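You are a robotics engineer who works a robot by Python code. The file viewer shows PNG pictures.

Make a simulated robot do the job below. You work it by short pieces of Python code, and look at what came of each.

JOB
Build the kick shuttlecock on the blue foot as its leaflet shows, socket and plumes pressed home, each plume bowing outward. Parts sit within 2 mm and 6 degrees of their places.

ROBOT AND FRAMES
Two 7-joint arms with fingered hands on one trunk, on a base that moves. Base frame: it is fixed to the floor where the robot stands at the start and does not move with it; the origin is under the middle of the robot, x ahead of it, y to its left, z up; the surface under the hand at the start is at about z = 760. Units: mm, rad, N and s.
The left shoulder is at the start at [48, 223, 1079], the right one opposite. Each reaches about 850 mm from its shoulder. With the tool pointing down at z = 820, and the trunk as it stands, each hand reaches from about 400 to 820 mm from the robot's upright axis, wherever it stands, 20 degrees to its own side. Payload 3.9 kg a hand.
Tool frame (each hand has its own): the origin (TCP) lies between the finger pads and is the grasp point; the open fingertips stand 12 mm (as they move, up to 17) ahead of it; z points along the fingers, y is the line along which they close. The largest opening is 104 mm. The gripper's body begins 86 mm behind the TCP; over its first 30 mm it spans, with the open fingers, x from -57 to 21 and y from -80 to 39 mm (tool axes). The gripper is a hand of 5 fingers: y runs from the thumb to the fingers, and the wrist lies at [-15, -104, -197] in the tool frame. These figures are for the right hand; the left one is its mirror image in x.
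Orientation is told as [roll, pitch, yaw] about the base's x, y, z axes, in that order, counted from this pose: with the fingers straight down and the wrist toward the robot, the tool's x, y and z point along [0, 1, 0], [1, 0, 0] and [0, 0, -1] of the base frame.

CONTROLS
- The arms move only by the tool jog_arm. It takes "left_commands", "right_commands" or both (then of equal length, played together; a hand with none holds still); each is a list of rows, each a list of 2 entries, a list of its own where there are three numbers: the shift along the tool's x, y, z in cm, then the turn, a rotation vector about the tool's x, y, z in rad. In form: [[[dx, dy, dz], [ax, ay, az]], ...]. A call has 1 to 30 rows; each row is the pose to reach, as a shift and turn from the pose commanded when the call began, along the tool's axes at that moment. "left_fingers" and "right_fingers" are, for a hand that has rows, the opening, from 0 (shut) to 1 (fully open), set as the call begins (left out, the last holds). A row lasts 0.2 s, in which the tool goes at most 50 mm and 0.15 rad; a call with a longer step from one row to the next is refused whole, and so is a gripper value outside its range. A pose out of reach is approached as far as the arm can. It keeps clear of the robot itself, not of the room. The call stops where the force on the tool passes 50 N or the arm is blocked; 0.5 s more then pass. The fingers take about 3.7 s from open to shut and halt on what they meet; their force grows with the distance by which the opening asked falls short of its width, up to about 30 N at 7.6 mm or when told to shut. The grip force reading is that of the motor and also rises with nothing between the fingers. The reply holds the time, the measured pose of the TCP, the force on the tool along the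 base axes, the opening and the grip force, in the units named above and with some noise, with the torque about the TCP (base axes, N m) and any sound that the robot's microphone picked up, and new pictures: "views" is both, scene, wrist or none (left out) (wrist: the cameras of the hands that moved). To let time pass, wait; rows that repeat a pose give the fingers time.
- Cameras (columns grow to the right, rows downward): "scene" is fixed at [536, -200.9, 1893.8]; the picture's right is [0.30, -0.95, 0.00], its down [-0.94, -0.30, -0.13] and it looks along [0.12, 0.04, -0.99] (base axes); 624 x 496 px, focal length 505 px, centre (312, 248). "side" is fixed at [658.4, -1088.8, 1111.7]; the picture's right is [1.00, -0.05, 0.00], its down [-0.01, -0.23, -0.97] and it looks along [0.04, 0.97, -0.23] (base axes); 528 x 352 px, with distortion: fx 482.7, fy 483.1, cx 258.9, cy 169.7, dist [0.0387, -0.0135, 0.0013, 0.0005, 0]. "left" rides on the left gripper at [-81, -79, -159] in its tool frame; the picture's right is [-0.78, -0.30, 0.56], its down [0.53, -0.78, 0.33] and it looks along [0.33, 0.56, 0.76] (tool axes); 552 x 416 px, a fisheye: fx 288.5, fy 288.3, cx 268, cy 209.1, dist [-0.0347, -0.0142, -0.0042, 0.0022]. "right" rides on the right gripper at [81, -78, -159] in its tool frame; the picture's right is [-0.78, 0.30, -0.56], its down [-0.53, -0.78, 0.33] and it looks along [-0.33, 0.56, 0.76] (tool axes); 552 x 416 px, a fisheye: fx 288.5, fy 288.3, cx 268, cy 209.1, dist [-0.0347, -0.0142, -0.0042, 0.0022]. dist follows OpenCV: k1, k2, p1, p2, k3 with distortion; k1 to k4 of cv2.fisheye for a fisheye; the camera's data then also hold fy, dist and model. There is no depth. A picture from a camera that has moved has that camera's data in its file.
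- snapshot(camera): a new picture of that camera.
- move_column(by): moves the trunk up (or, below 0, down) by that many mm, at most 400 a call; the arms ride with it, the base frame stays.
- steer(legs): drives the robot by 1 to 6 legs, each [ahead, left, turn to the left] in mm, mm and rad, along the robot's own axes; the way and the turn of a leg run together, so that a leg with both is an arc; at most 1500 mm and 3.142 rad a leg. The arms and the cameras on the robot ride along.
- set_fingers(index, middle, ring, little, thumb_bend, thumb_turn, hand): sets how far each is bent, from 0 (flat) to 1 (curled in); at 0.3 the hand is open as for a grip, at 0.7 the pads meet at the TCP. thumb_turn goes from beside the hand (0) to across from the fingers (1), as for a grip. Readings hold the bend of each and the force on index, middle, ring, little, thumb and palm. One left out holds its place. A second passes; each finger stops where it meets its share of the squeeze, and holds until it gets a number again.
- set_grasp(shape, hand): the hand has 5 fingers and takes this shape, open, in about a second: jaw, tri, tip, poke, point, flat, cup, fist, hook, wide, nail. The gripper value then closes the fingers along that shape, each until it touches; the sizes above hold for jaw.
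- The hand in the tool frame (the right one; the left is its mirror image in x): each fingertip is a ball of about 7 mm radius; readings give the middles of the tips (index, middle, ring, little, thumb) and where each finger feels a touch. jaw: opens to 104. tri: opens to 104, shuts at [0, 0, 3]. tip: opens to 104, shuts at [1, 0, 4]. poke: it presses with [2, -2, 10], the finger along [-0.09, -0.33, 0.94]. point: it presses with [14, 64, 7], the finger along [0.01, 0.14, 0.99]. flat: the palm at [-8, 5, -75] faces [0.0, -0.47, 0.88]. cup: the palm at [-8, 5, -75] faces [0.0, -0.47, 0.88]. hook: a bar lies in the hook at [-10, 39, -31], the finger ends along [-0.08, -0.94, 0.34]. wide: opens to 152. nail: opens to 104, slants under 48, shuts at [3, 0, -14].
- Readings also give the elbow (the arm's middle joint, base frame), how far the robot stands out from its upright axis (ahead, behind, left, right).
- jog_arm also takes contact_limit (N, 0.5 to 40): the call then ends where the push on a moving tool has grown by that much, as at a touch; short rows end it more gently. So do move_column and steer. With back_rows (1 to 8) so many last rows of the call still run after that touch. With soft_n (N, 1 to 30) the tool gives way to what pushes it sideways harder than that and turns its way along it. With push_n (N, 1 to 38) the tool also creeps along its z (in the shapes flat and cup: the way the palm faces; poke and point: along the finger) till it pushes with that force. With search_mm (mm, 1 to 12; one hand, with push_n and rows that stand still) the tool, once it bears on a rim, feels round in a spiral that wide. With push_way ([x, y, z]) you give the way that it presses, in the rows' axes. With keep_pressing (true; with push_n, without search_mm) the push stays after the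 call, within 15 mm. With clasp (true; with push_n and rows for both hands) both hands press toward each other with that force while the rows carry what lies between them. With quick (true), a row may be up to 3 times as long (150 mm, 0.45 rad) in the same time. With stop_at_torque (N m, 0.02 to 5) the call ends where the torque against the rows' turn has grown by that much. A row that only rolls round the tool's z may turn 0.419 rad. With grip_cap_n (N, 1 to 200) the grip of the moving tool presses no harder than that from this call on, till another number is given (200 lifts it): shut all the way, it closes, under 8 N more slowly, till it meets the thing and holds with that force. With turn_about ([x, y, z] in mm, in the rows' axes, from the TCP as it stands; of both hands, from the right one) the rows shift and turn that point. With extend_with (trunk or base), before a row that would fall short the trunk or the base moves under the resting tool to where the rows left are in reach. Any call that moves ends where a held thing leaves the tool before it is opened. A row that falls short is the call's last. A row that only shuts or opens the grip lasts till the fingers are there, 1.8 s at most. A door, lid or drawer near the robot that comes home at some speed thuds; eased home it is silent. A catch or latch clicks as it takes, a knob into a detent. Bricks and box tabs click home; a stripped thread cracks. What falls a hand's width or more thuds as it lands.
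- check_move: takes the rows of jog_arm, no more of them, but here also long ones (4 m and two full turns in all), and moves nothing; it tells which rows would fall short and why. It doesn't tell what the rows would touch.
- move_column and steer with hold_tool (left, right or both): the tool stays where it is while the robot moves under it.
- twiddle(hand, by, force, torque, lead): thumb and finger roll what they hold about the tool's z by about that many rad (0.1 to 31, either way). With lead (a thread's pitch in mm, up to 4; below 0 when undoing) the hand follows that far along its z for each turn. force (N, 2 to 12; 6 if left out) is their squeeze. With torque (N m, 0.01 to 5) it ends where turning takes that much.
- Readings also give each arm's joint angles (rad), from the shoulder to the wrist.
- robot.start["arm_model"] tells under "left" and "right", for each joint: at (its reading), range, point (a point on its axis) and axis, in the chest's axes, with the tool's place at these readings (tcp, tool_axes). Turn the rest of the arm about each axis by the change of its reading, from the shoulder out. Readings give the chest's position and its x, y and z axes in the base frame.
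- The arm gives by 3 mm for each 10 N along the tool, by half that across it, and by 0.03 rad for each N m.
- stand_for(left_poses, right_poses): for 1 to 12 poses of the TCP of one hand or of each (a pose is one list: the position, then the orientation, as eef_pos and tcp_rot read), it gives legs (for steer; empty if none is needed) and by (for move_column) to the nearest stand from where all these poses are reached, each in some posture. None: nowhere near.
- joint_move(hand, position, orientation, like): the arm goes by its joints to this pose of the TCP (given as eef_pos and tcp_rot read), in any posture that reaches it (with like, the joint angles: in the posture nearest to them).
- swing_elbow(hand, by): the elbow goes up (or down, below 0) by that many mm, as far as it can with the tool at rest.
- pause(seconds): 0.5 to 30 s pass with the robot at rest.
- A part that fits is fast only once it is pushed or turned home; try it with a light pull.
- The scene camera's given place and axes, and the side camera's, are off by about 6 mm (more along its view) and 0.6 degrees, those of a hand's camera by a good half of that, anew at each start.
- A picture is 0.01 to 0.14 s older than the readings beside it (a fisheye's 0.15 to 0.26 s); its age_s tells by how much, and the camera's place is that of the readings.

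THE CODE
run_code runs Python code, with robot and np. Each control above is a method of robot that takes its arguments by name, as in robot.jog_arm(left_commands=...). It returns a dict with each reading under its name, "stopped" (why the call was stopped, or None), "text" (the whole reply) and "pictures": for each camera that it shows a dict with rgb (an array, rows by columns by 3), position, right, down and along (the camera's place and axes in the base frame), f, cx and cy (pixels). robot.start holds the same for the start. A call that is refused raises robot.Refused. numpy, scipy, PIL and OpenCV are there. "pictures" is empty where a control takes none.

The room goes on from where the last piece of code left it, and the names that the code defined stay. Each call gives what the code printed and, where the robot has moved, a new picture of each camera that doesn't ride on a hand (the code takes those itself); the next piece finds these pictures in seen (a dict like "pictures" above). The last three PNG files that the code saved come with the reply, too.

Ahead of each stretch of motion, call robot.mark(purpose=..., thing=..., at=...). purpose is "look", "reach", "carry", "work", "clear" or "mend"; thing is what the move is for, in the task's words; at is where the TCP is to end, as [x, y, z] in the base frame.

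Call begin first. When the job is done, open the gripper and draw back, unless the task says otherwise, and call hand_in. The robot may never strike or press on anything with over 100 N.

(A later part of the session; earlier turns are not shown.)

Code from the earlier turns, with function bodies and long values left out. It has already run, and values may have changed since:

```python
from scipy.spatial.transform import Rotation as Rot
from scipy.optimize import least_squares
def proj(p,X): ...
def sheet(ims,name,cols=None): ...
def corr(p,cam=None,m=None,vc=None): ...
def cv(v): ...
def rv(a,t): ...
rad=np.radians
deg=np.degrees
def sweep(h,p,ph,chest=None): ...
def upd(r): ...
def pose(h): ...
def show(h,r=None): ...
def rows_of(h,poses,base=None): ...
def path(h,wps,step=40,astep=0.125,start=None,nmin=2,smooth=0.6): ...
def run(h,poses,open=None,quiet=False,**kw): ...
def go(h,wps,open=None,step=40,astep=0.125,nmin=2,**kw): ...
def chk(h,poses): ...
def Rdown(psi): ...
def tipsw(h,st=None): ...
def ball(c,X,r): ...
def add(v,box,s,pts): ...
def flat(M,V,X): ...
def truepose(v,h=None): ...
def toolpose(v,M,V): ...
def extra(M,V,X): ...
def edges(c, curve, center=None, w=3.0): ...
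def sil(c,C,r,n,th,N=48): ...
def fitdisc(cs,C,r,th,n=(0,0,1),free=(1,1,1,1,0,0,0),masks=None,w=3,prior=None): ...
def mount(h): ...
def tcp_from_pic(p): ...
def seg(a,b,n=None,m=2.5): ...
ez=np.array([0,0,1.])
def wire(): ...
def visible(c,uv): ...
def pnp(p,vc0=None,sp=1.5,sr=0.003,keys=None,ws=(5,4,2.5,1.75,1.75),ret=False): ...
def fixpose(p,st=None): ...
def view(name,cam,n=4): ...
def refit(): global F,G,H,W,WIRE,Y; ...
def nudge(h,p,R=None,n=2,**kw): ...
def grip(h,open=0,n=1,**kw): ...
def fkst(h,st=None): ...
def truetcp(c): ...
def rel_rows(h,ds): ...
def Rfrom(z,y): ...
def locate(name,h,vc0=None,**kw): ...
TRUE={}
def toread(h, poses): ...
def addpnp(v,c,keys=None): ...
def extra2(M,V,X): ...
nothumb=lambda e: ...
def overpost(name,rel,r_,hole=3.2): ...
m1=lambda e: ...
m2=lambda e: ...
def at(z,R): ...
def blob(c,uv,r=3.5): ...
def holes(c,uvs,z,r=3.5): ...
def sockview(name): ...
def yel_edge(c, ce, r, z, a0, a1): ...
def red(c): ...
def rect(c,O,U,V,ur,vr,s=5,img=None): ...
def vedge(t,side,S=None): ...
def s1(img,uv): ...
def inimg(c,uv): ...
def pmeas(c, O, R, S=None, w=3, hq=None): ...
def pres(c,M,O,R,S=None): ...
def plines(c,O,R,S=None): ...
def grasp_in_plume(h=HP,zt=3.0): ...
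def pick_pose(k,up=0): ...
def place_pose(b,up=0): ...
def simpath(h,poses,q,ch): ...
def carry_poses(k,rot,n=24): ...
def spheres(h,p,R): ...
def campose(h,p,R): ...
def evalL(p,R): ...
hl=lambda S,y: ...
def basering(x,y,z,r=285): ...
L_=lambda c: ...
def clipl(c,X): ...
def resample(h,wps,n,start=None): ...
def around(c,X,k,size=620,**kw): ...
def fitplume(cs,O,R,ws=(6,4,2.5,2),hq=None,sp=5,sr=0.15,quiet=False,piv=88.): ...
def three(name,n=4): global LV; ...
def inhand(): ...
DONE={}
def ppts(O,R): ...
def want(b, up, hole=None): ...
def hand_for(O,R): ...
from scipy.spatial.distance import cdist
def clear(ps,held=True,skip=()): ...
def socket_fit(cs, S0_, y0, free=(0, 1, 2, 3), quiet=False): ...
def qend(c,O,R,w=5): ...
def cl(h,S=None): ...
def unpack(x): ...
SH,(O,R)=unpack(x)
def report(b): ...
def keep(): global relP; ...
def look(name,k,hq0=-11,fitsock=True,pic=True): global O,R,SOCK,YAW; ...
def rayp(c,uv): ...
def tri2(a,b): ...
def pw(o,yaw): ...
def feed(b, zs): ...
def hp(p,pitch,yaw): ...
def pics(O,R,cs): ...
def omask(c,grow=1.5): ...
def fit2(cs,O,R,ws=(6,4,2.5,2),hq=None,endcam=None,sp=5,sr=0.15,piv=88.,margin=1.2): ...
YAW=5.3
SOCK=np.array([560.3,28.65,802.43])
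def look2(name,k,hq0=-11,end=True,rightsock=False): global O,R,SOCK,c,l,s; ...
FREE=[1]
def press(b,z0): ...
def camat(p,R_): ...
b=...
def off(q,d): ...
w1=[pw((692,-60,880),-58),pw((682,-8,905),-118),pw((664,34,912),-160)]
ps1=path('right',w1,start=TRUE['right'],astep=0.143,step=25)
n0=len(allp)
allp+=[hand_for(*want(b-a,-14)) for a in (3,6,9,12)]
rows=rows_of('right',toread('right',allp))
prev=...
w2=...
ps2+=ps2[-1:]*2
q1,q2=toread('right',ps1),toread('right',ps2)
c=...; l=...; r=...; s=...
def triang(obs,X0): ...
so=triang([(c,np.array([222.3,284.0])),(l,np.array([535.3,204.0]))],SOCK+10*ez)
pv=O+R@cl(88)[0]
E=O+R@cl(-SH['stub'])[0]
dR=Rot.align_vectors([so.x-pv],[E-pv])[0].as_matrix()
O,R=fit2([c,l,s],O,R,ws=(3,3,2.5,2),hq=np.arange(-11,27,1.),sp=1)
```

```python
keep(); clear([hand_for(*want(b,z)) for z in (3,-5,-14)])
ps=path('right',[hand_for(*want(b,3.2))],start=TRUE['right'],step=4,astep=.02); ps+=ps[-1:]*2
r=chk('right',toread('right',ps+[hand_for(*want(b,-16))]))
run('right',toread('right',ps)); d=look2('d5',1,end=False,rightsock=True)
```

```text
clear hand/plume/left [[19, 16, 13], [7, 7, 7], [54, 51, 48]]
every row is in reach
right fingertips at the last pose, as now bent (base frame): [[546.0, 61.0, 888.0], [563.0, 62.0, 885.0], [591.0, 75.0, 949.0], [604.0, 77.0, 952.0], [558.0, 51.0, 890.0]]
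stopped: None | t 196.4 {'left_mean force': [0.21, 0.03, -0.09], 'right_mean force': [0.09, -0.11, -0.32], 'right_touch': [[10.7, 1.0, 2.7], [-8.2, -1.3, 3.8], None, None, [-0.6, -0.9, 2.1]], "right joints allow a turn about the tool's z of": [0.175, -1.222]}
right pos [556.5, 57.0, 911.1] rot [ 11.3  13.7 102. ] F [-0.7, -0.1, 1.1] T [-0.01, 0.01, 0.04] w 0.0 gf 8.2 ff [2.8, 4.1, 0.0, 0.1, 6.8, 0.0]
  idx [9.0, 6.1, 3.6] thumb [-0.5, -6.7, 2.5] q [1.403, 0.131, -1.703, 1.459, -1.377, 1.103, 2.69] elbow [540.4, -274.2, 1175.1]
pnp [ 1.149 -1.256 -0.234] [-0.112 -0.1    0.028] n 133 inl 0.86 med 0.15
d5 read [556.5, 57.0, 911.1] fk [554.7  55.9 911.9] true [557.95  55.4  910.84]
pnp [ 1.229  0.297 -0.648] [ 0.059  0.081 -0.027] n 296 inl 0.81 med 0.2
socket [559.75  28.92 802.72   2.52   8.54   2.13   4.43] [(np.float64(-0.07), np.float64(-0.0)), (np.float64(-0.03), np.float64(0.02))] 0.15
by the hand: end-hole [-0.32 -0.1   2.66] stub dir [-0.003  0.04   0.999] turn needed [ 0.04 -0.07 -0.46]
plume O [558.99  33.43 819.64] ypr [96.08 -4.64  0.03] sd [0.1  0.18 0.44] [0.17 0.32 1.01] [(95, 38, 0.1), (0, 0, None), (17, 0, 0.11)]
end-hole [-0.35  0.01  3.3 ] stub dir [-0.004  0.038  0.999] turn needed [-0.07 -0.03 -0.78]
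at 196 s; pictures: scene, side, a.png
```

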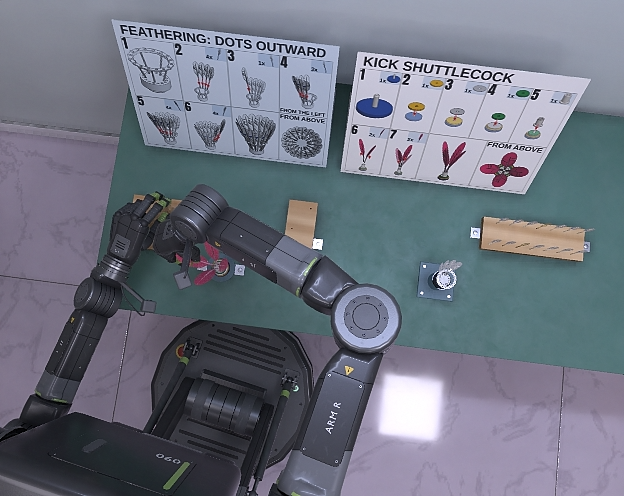

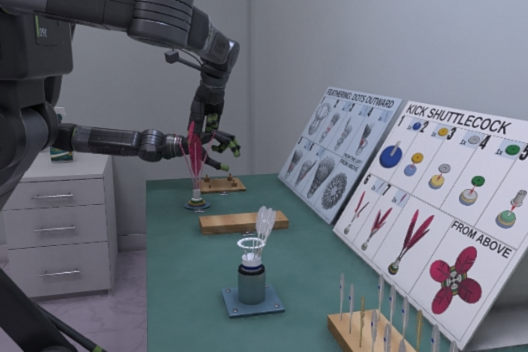

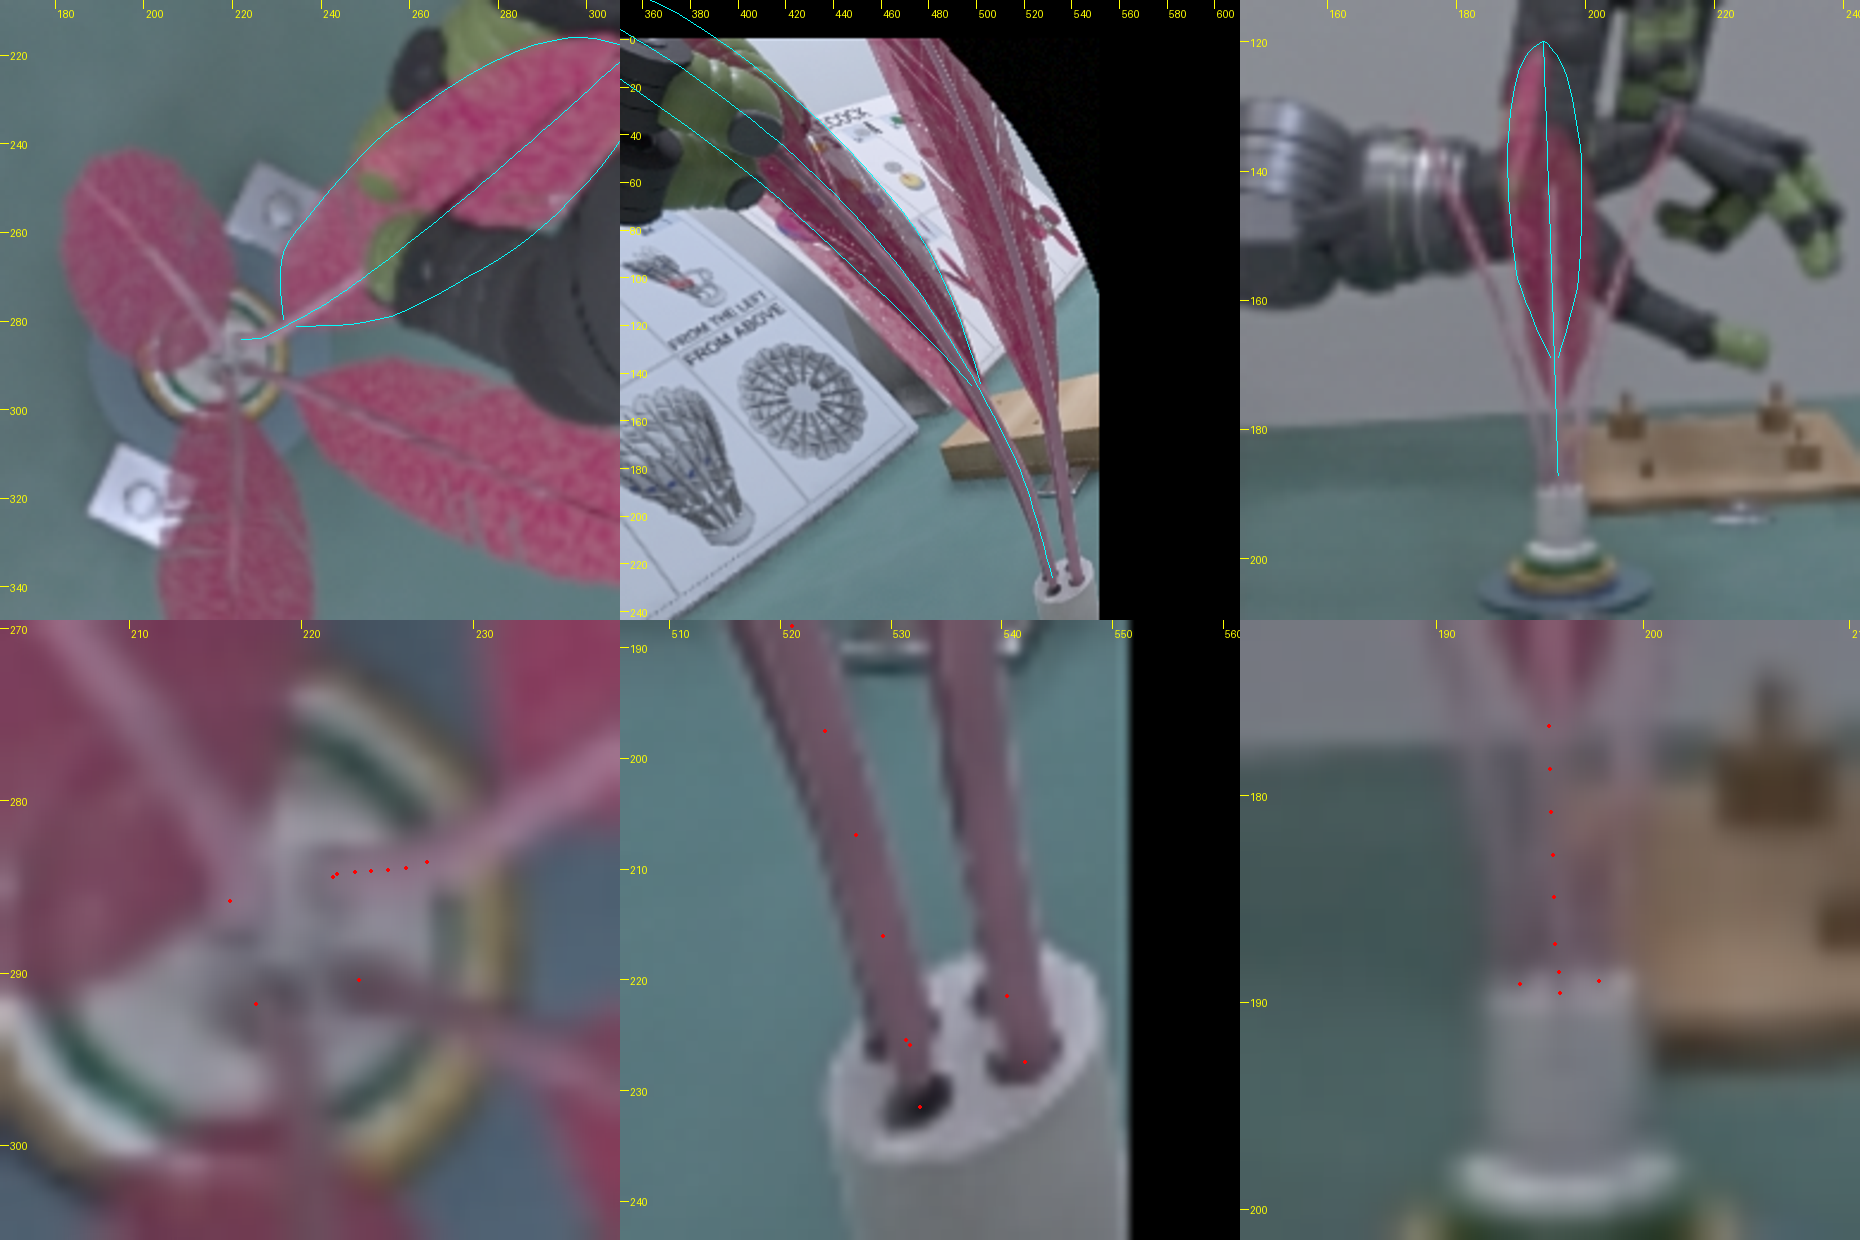

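```python
O=O-0.5*ez; keep(); SOCK=np.array([559.85,28.85,802.55])
r=run('right',feed(b,(2,1.1,0.2,-0.8,-2,-3.5,-5,-5)),contact_limit=2.5); print(r.get('heard'))
FREE=[]; d=look2('d6',1,hq0=-5,end=False)
```

```text
stopped: None | t 198.3 {'right_touch': [[9.6, 1.4, 2.9], [-8.1, -1.3, 4.3], None, None, [-0.2, -1.0, 3.2]], "right joints allow a turn about the tool's z of": [0.175, -1.222]}
right pos [556.6, 56.0, 903.1] rot [ 11.3  13.8 101.9] F [0.3, 0.2, -0.4] T [0.02, 0.02, -0.02] w 0.0 gf 8.3 ff [2.8, 4.1, 0.1, 0.0, 6.9, 0.0]
  idx [9.0, 6.1, 3.6] thumb [-0.5, -6.7, 2.5] q [1.391, 0.127, -1.71, 1.447, -1.382, 1.094, 2.681] elbow [537.2, -271.6, 1171.8]
None
pnp [ 2.007 -0.69   0.149] [-0.099 -0.185  0.077] n 131 inl 0.89 med 0.15
d6 read [556.6, 56.0, 903.1] fk [555.1  56.3 904.6] true [559.15  55.04 903.3 ]
pnp [ 1.373  0.077 -0.683] [0.022 0.078 0.087] n 283 inl 0.82 med 0.2
socket [557.87  30.7  804.08  -2.28   8.42   2.05   4.55] [(np.float64(-0.0), np.float64(-0.01))] 0.15
left shift [-0.14  0.01]
by the hand: end-hole [ 0.9  -0.36 -4.56] stub dir [-0.005  0.039  0.999] turn needed [-0.02  0.06 -0.72]
plume O [559.68  33.04 812.55] ypr [96.67 -4.71  0.41] sd [0.11 0.19 0.48] [0.19 0.32 1.03] [(87, 30, 0.14), (0, 0, None), (16, 0, 0.3)]
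end-hole [ 0.15 -0.31 -3.62] stub dir [0.003 0.037 0.999] turn needed [-0.09 -0.42 -1.4 ]
at 198 s; pictures: scene, side, a.png
```

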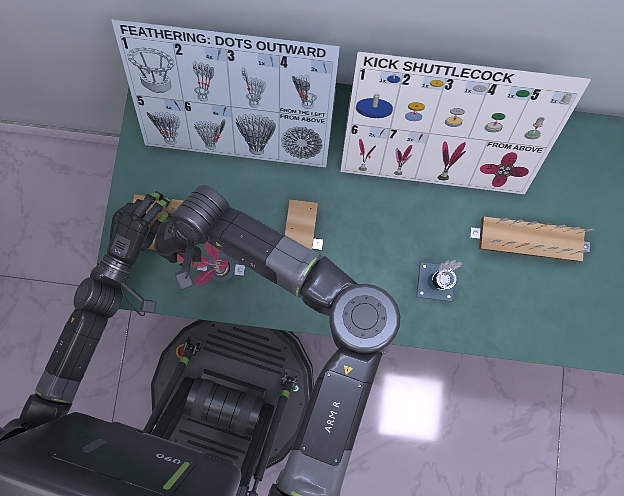

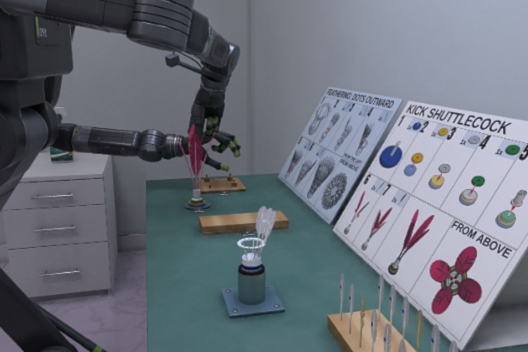

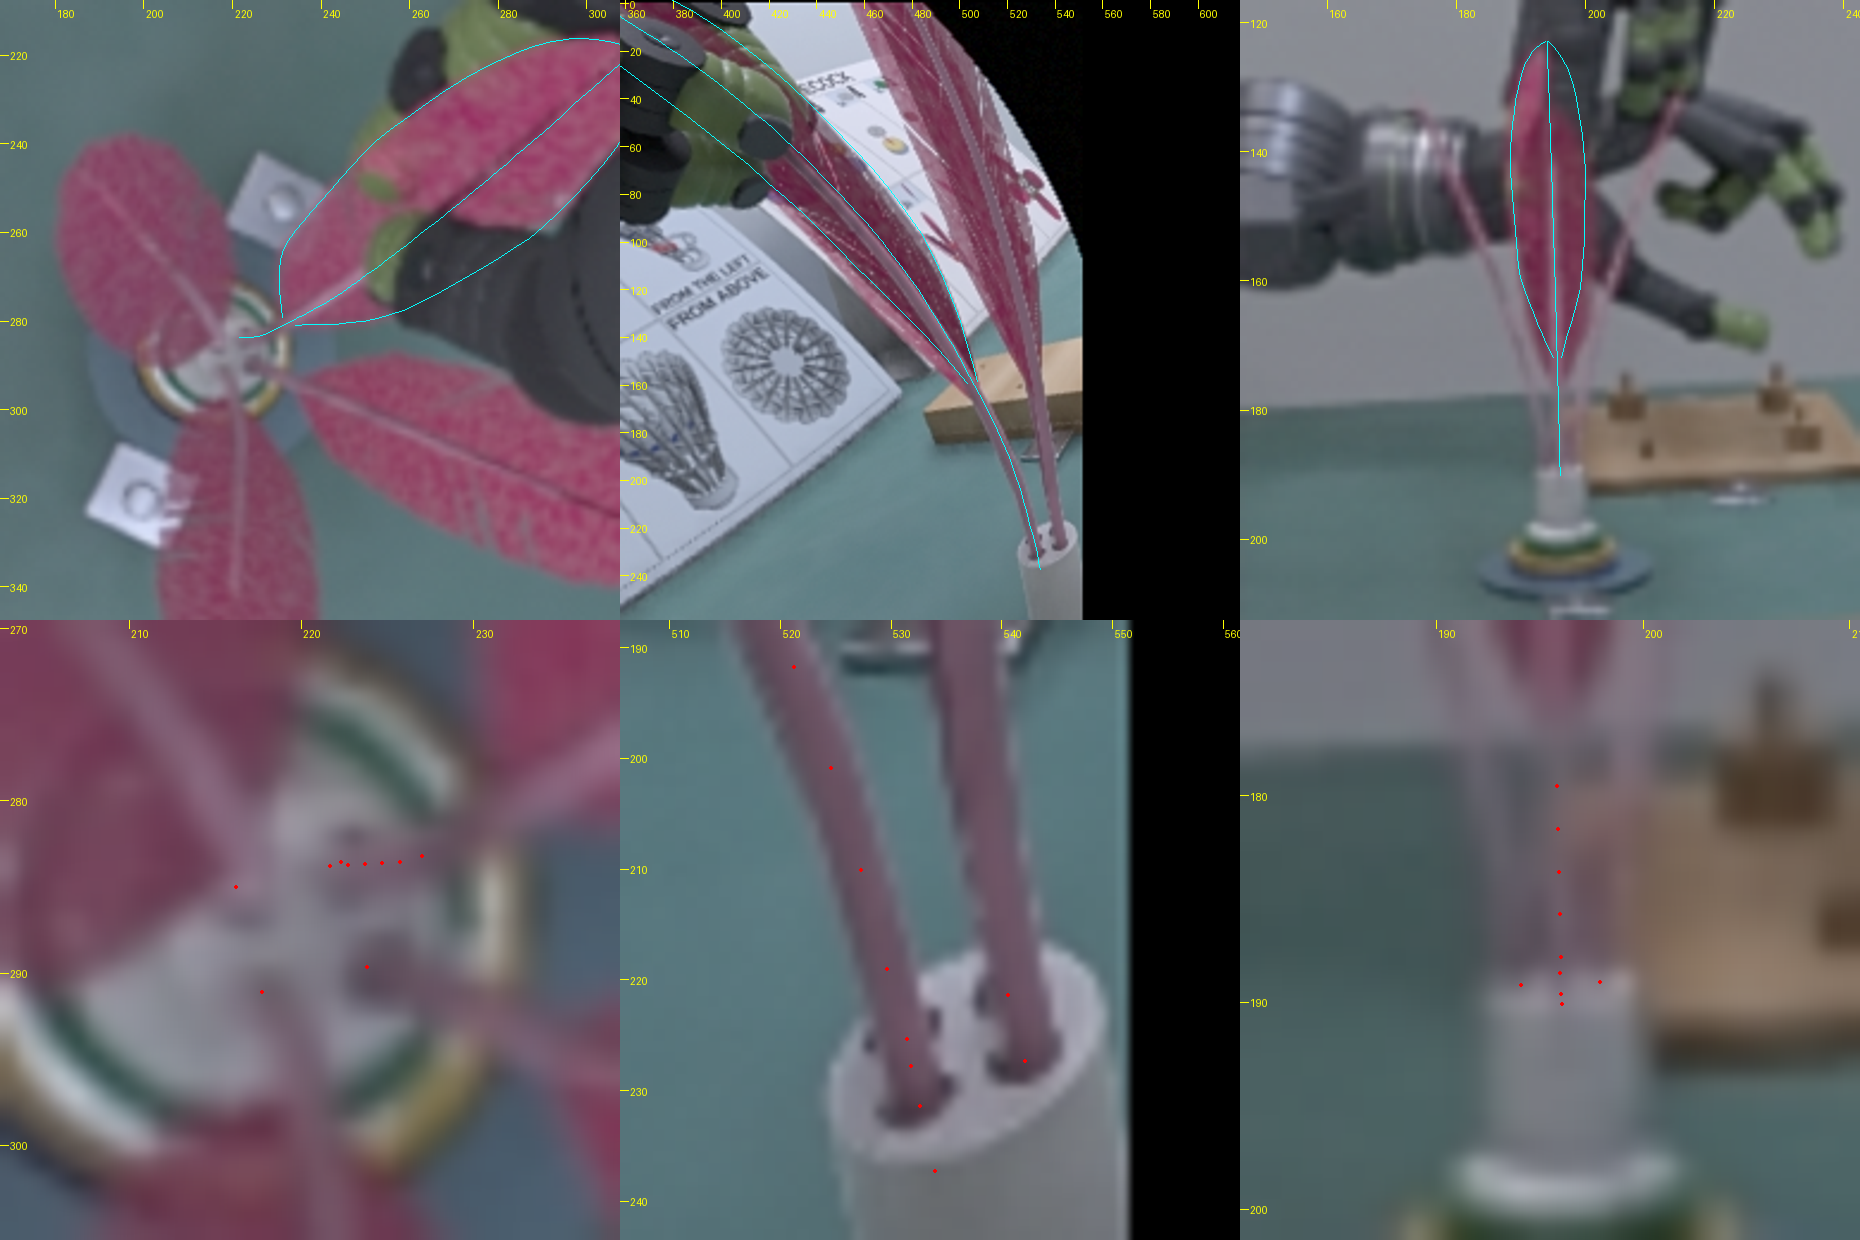

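```python
O=O-0.6*ez; keep(); YAW=5.0; b=YAW+90
robot.mark(purpose='work',thing='fourth plume',at=hand_for(*want(b,-13))[0].round().tolist())
r=run('right',toread('right',press(b,-4.2)),contact_limit=3); print(r.get('heard'))
d=look2('d7',1,hq0=4,end=False)
```

```text
stopped: stopped in row 9 (right hand): the force on the tool changed by as much as was asked; the commanded pose now lies on the row's line, as far along as the tool got | t 200.6 {'right_touch': [[9.2, 0.9, 2.9], [-7.9, -0.8, 3.8], None, None, [-0.1, -1.2, 2.5]], "right joints allow a turn about the tool's z of": [0.175, -1.222], 'heard': 'snap', 'stopped in row 9 (right hand)': "the force on the tool changed by as much as was asked; the commanded pose now lies on the row's line, as far along as the tool got"}
right pos [558.0, 57.6, 896.3] rot [ 10.8  13.7 100. ] F [0.5, 0.7, 0.5] T [-0.02, 0.0, -0.02] w 0.0 gf 8.0 ff [2.8, 4.0, 0.0, 0.0, 7.2, 0.1]
  idx [9.0, 6.1, 3.6] thumb [-0.5, -6.7, 2.5] q [1.384, 0.131, -1.723, 1.457, -1.408, 1.066, 2.721] elbow [535.7, -277.5, 1167.9]
snap
pnp [-0.039 -1.467 -0.425] [-0.14  -0.033  0.056] n 126 inl 0.87 med 0.16
d7 read [558.0, 57.6, 896.3] fk [555.8  58.2 897.5] true [558.03  55.72 895.79]
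pnp [ 1.507  0.335 -0.609] [0.018 0.129 0.062] n 278 inl 0.77 med 0.2
socket [ 557.4    31.    804.36 -980.76    8.43    2.05    4.55] [(np.float64(-0.01), np.float64(0.0))] 0.15
left shift [-0.01  0.01]
by the hand: end-hole [ -1.09   0.56 -11.77] stub dir [-0.002  0.035  0.999] turn needed [-0.21 -0.09  0.14]
plume O [559.13  33.25 805.22] ypr [94.18 -4.41 -0.55] sd [0.1  0.15 0.33] [0.2  0.27 0.83] [(75, 19, 0.11), (3, 0, 0.24), (13, 0, 0.26)]
end-hole [ -0.19  -0.15 -10.96] stub dir [-0.013  0.041  0.999] turn needed [0.12 0.56 0.86]
at 201 s; pictures: scene, side, a.png
```

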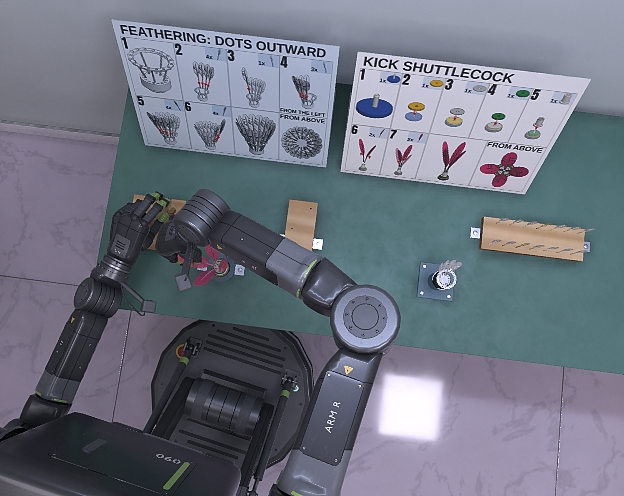

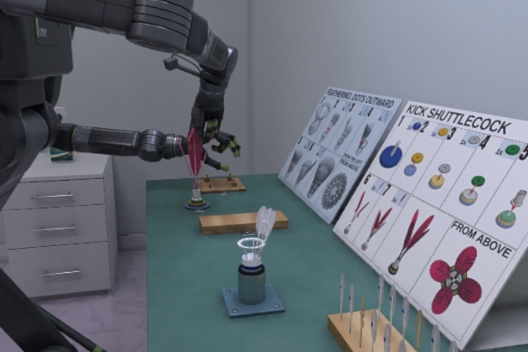

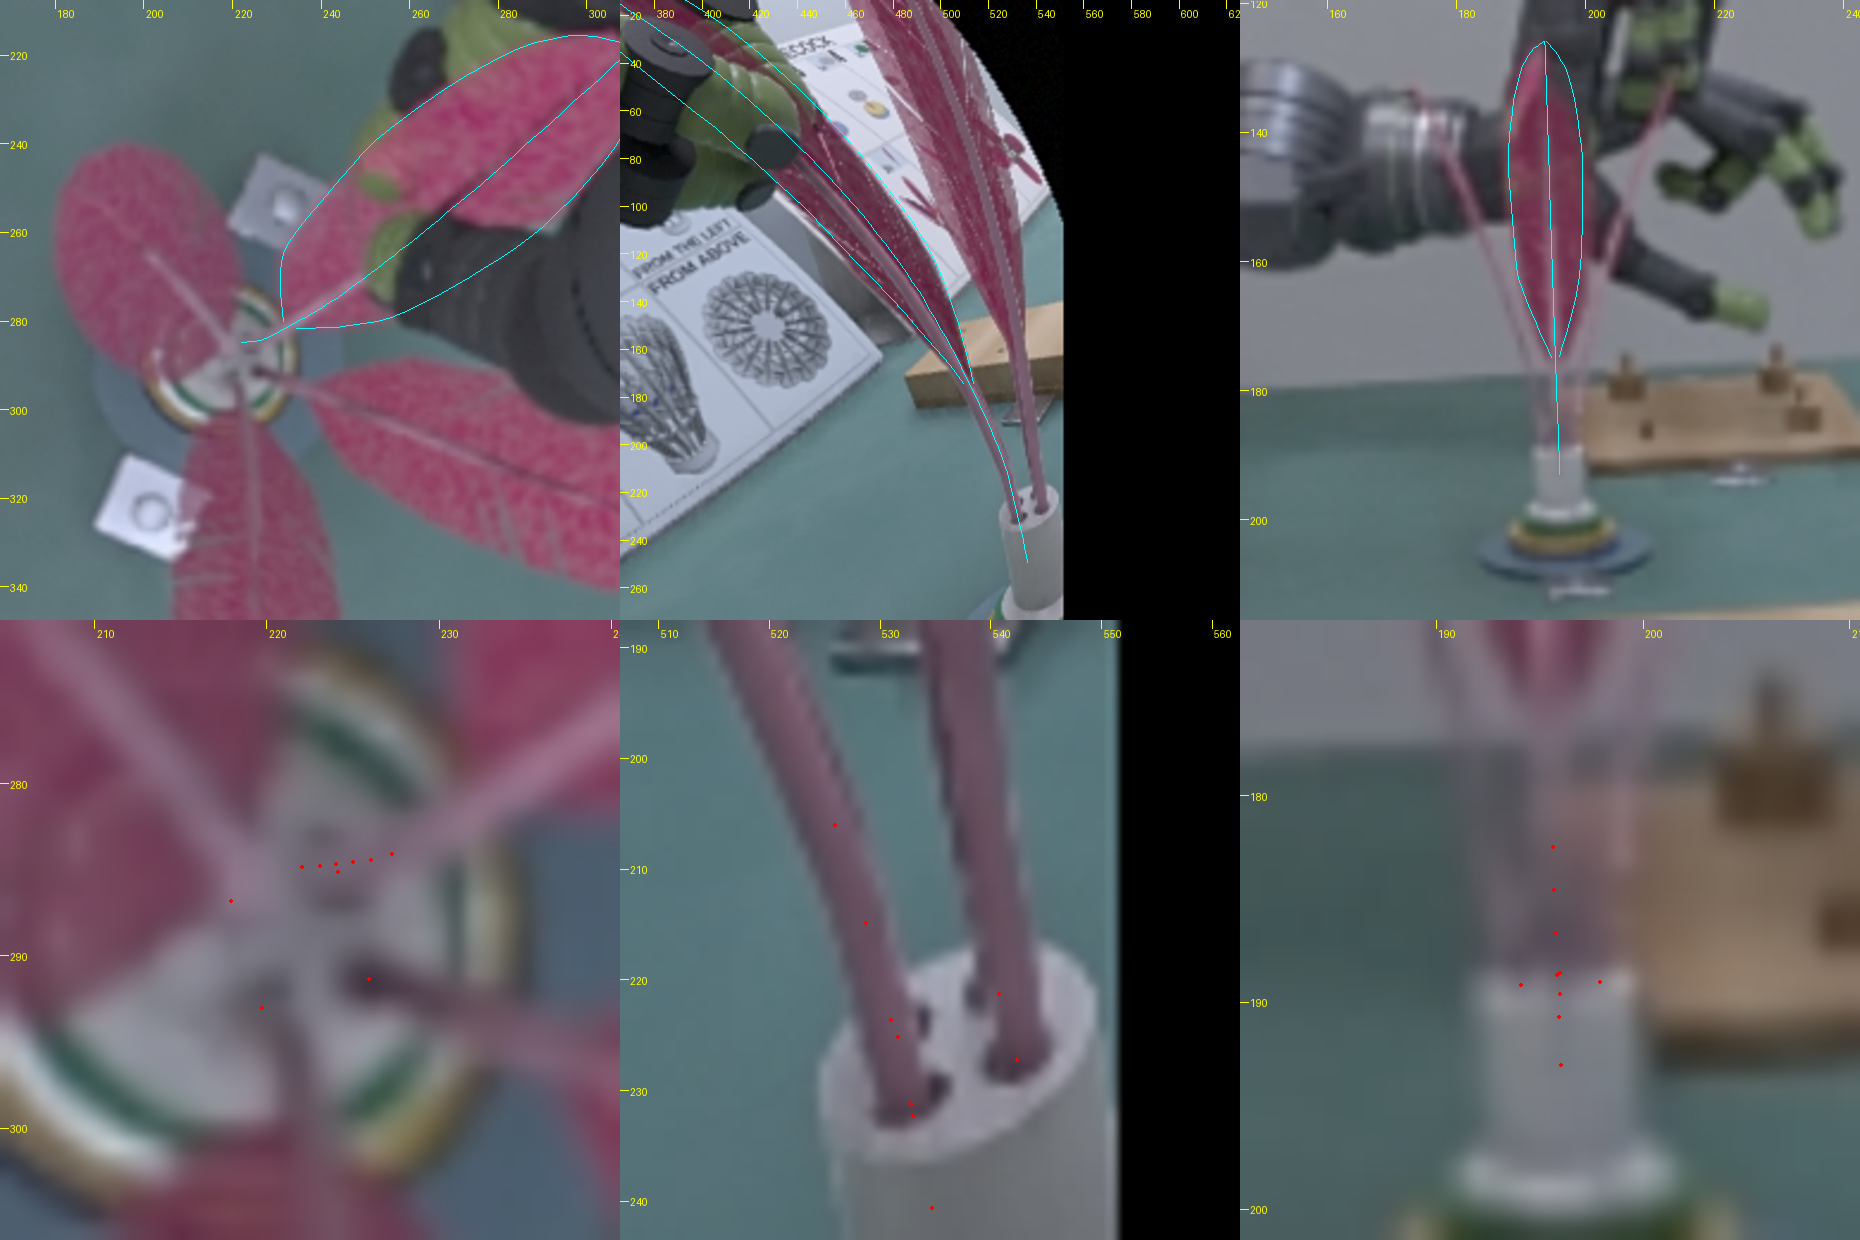

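```python
l0=l; c0_=c; T0=TRUE['right']; O0=O.copy(); keep()
r=run('right',rel_rows('right',[[0.1*i,0,-0.5*i] for i in range(1,7)]),contact_limit=3.5); print(r.get('heard'))
d=look2('d8',1,hq0=4,end=False); print('hand',TRUE['right'][0]-T0[0],'plume',O-O0)
sheet([around(cc,O+R@cl(40)[0],70,gamma=.7,step=20) for cc in(l0,l)],'b.png',2)
```

```text
stopped: stopped in row 6 (right hand): the force on the tool changed by as much as was asked; the commanded pose now lies on the row's line, as far along as the tool got | t 202.4 {'right_touch': [[9.9, 1.5, 2.7], [-7.7, -1.3, 3.0], None, None, [-0.5, -1.3, 2.7]], "right joints allow a turn about the tool's z of": [0.175, -1.222], 'stopped in row 6 (right hand)': "the force on the tool changed by as much as was asked; the commanded pose now lies on the row's line, as far along as the tool got"}
right pos [558.2, 60.0, 895.2] rot [ 10.8  13.8 100.1] F [0.6, -0.5, 1.5] T [0.0, -0.02, -0.01] w 0.0 gf 7.9 ff [2.7, 4.1, 0.0, 0.0, 7.3, 0.0]
  idx [9.0, 6.1, 3.6] thumb [-0.5, -6.7, 2.5] q [1.382, 0.127, -1.723, 1.449, -1.407, 1.068, 2.717] elbow [538.0, -271.7, 1168.4]
None
pnp [ 0.872 -2.669  0.119] [-0.194 -0.069 -0.129] n 129 inl 0.94 med 0.17
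d8 read [558.2, 60.0, 895.2] fk [556.7  58.8 896.5] true [559.4   56.61 895.22]
pnp [ 1.445  0.274 -0.545] [0.021 0.139 0.063] n 280 inl 0.76 med 0.22
socket [557.94  30.79 804.08   5.24   8.42   2.05   4.55] [(np.float64(-0.01), np.float64(-0.01))] 0.15
left shift [-0.33  0.09]
by the hand: end-hole [  1.23   0.53 -11.48] stub dir [-0.013  0.043  0.999] turn needed [0.23 0.61 0.93]
plume O [559.12  33.49 805.25] ypr [95.35 -4.07  0.58] sd [0.11 0.19 0.47] [0.2  0.33 1.03] [(80, 23, 0.17), (1, 0, 1.59), (10, 0, 0.15)]
end-hole [ -0.46  -0.01 -10.92] stub dir [0.006 0.049 0.999] turn needed [ 0.55 -0.53 -0.39]
hand [ 1.371  0.885 -0.571] plume [-0.007  0.24   0.035]
at 202 s; pictures: scene, side, a.png, b.png
```

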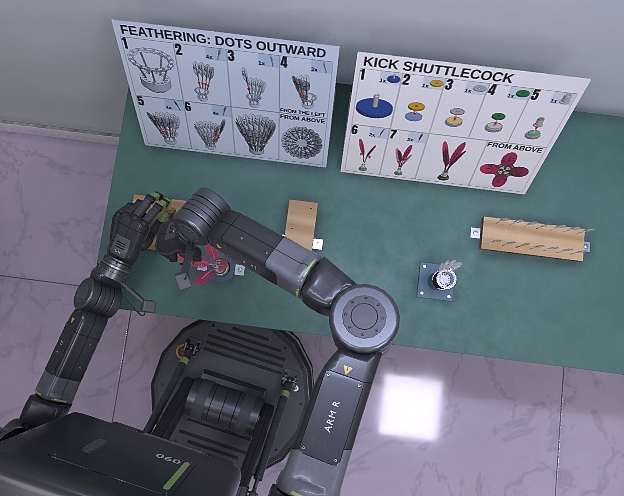

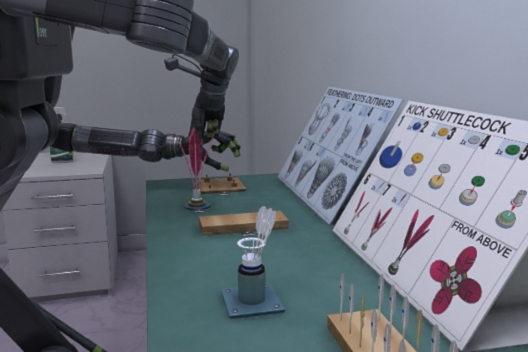

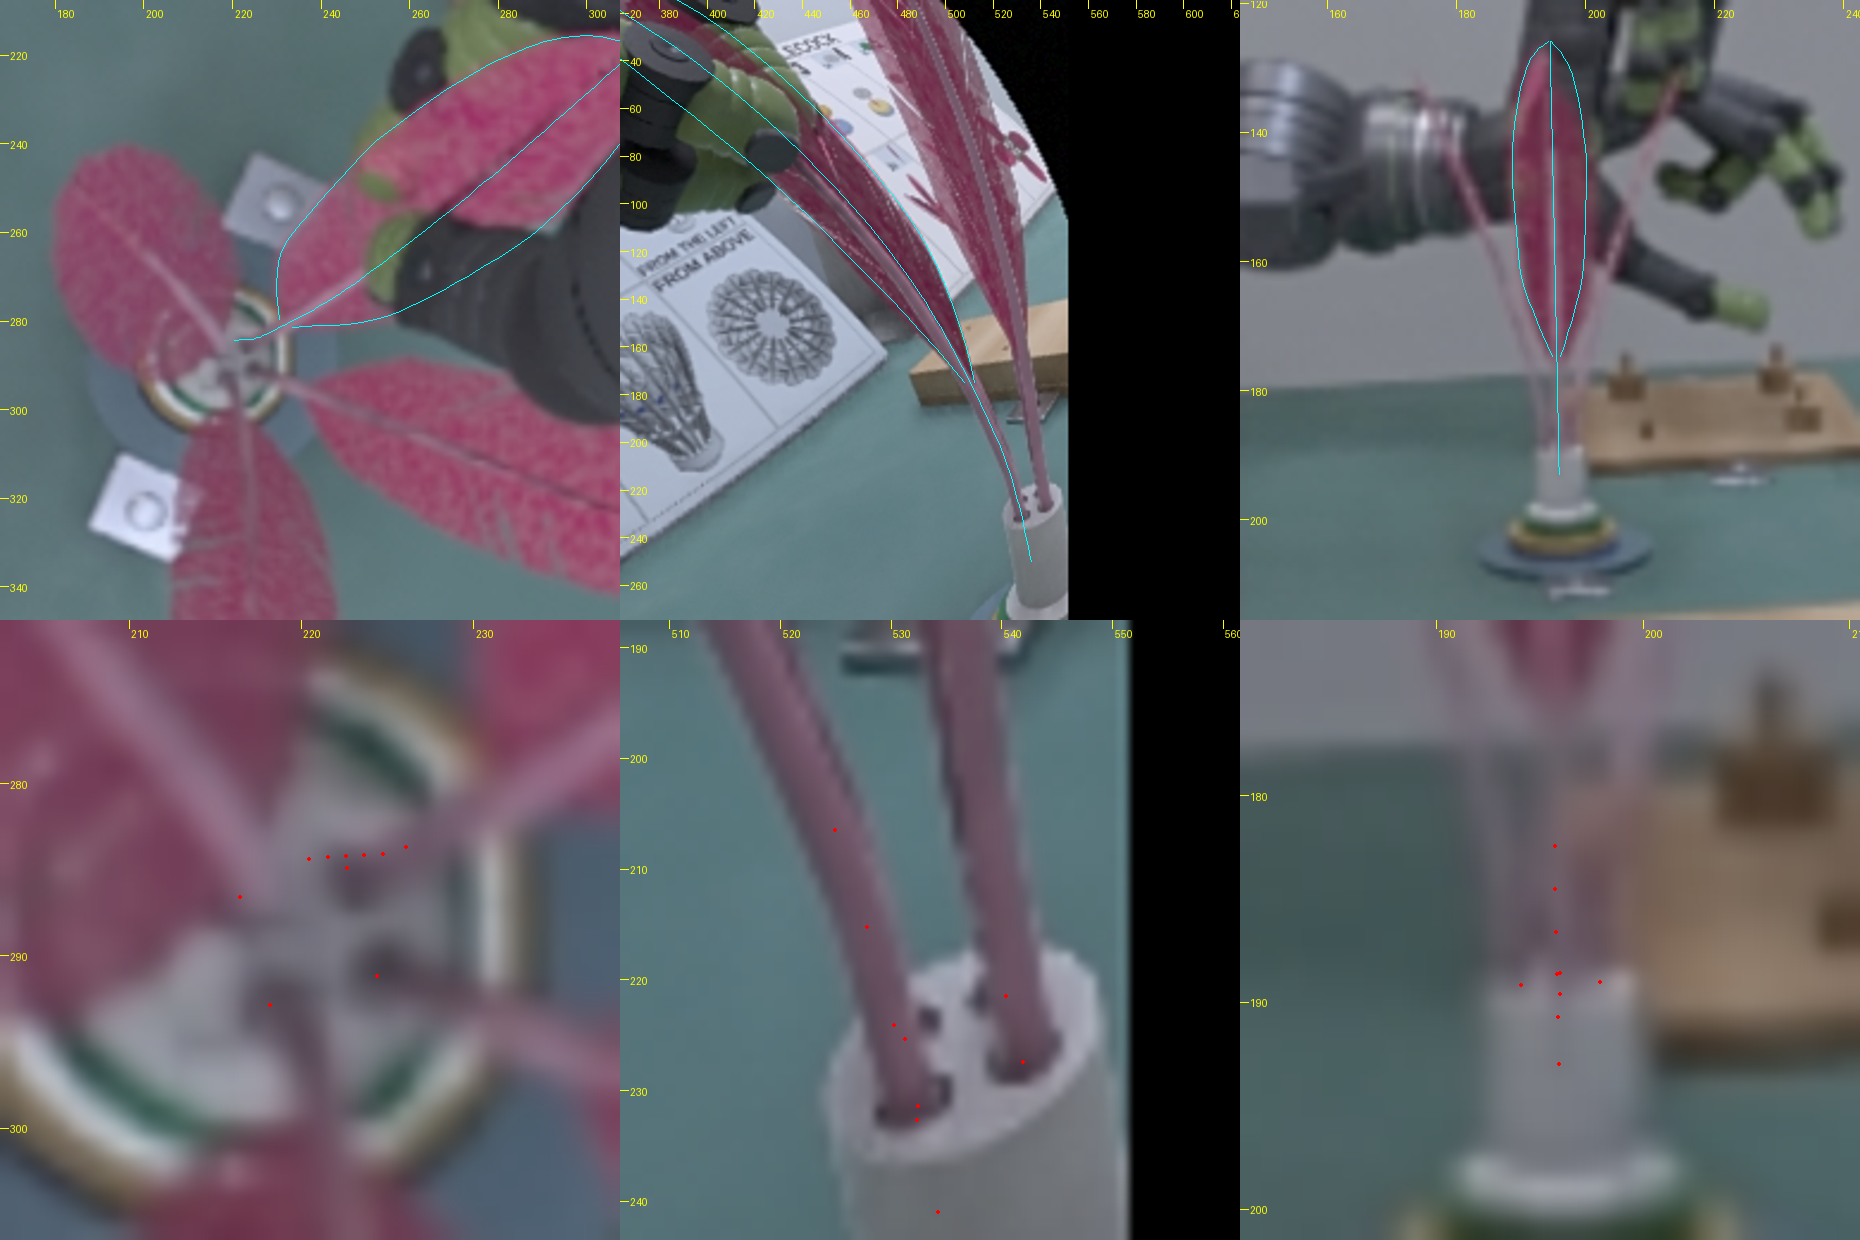

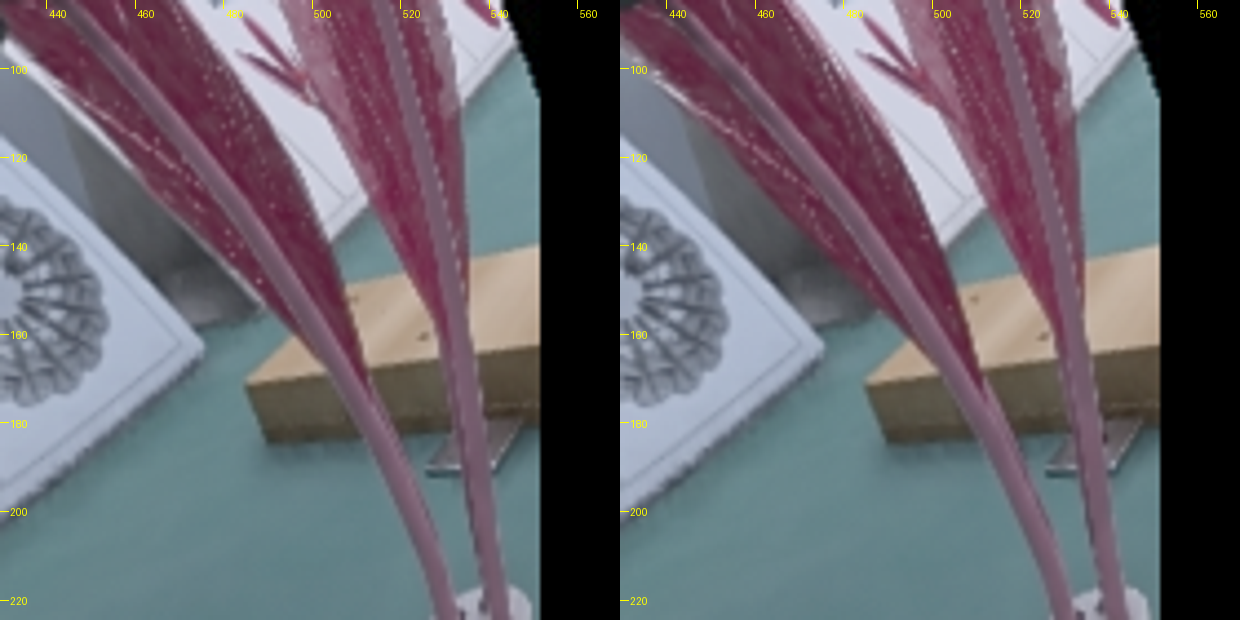

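```python
robot.mark(purpose='clear',thing='fourth plume',at=[565,85,985])
r=grip('right',20); print(r.get('heard'))
kp=(O,R); c,l,s=three('d9',8); t=corr(view('d9t','scene',8))
O,R=fit2([c,l,s],*kp,ws=(3,3,2.5,2),hq=np.arange(4,27,1.),sp=2); report(b); DONE['D']=(O,R)
ideal={k:(SOCK+rv(ez,rad(YAW+90*i))@[4.6,0,0.5],rv(ez,rad(YAW+90*i))@rv([0,1,0],rad(-4.45))) for k,i in zip('ADBC',range(4))}
sheet([around(cc,SOCK+z*ez,kk,lines=sum([plines(cc,*v)[:2] for v in ideal.values()],[]),gamma=.75,step=20) for cc,kk,z in((c,90,40),(l,75,40),(s,26,110),(t,36,70))],'a.png',2)
```

```text
stopped: None | t 204.2 {'left_mean force': [0.04, 0.0, 0.11], 'right_mean force': [0.16, 0.16, 0.54], "right joints allow a turn about the tool's z of": [0.175, -1.222]}
right pos [556.2, 57.1, 894.8] rot [ 10.9  13.8 100. ] F [-0.3, 0.1, -0.5] T [-0.01, -0.02, 0.01] w 19.6 gf 0.0 ff [0.1, 0.0, 0.0, 0.0, 0.0, 0.0]
  idx [8.8, 16.5, 4.1] thumb [0.2, -17.7, 2.7] q [1.382, 0.129, -1.724, 1.452, -1.408, 1.066, 2.719] elbow [537.9, -273.2, 1168.2]
None
pnp [ 1.803 -0.758 -0.201] [-0.075 -0.143 -0.048] n 127 inl 0.9 med 0.17
d9 read [556.2, 57.1, 894.8] fk [556.4  58.3 896.2] true [558.51  56.06 894.65]
pnp [ 1.376  0.317 -0.427] [-0.035  0.139  0.044] n 278 inl 0.76 med 0.22
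plume O [559.2   33.17 805.63] ypr [94.43 -4.61  0.29] sd [0.14 0.22 0.63] [0.2  0.28 0.91] [(84, 23, 0.17), (0, 0, None), (10, 0, 0.17)]
end-hole [ -0.32  -0.19 -10.54] stub dir [0.002 0.039 0.999] turn needed [-0.01 -0.29  0.54]
at 204 s; pictures: scene, side, a.png
```

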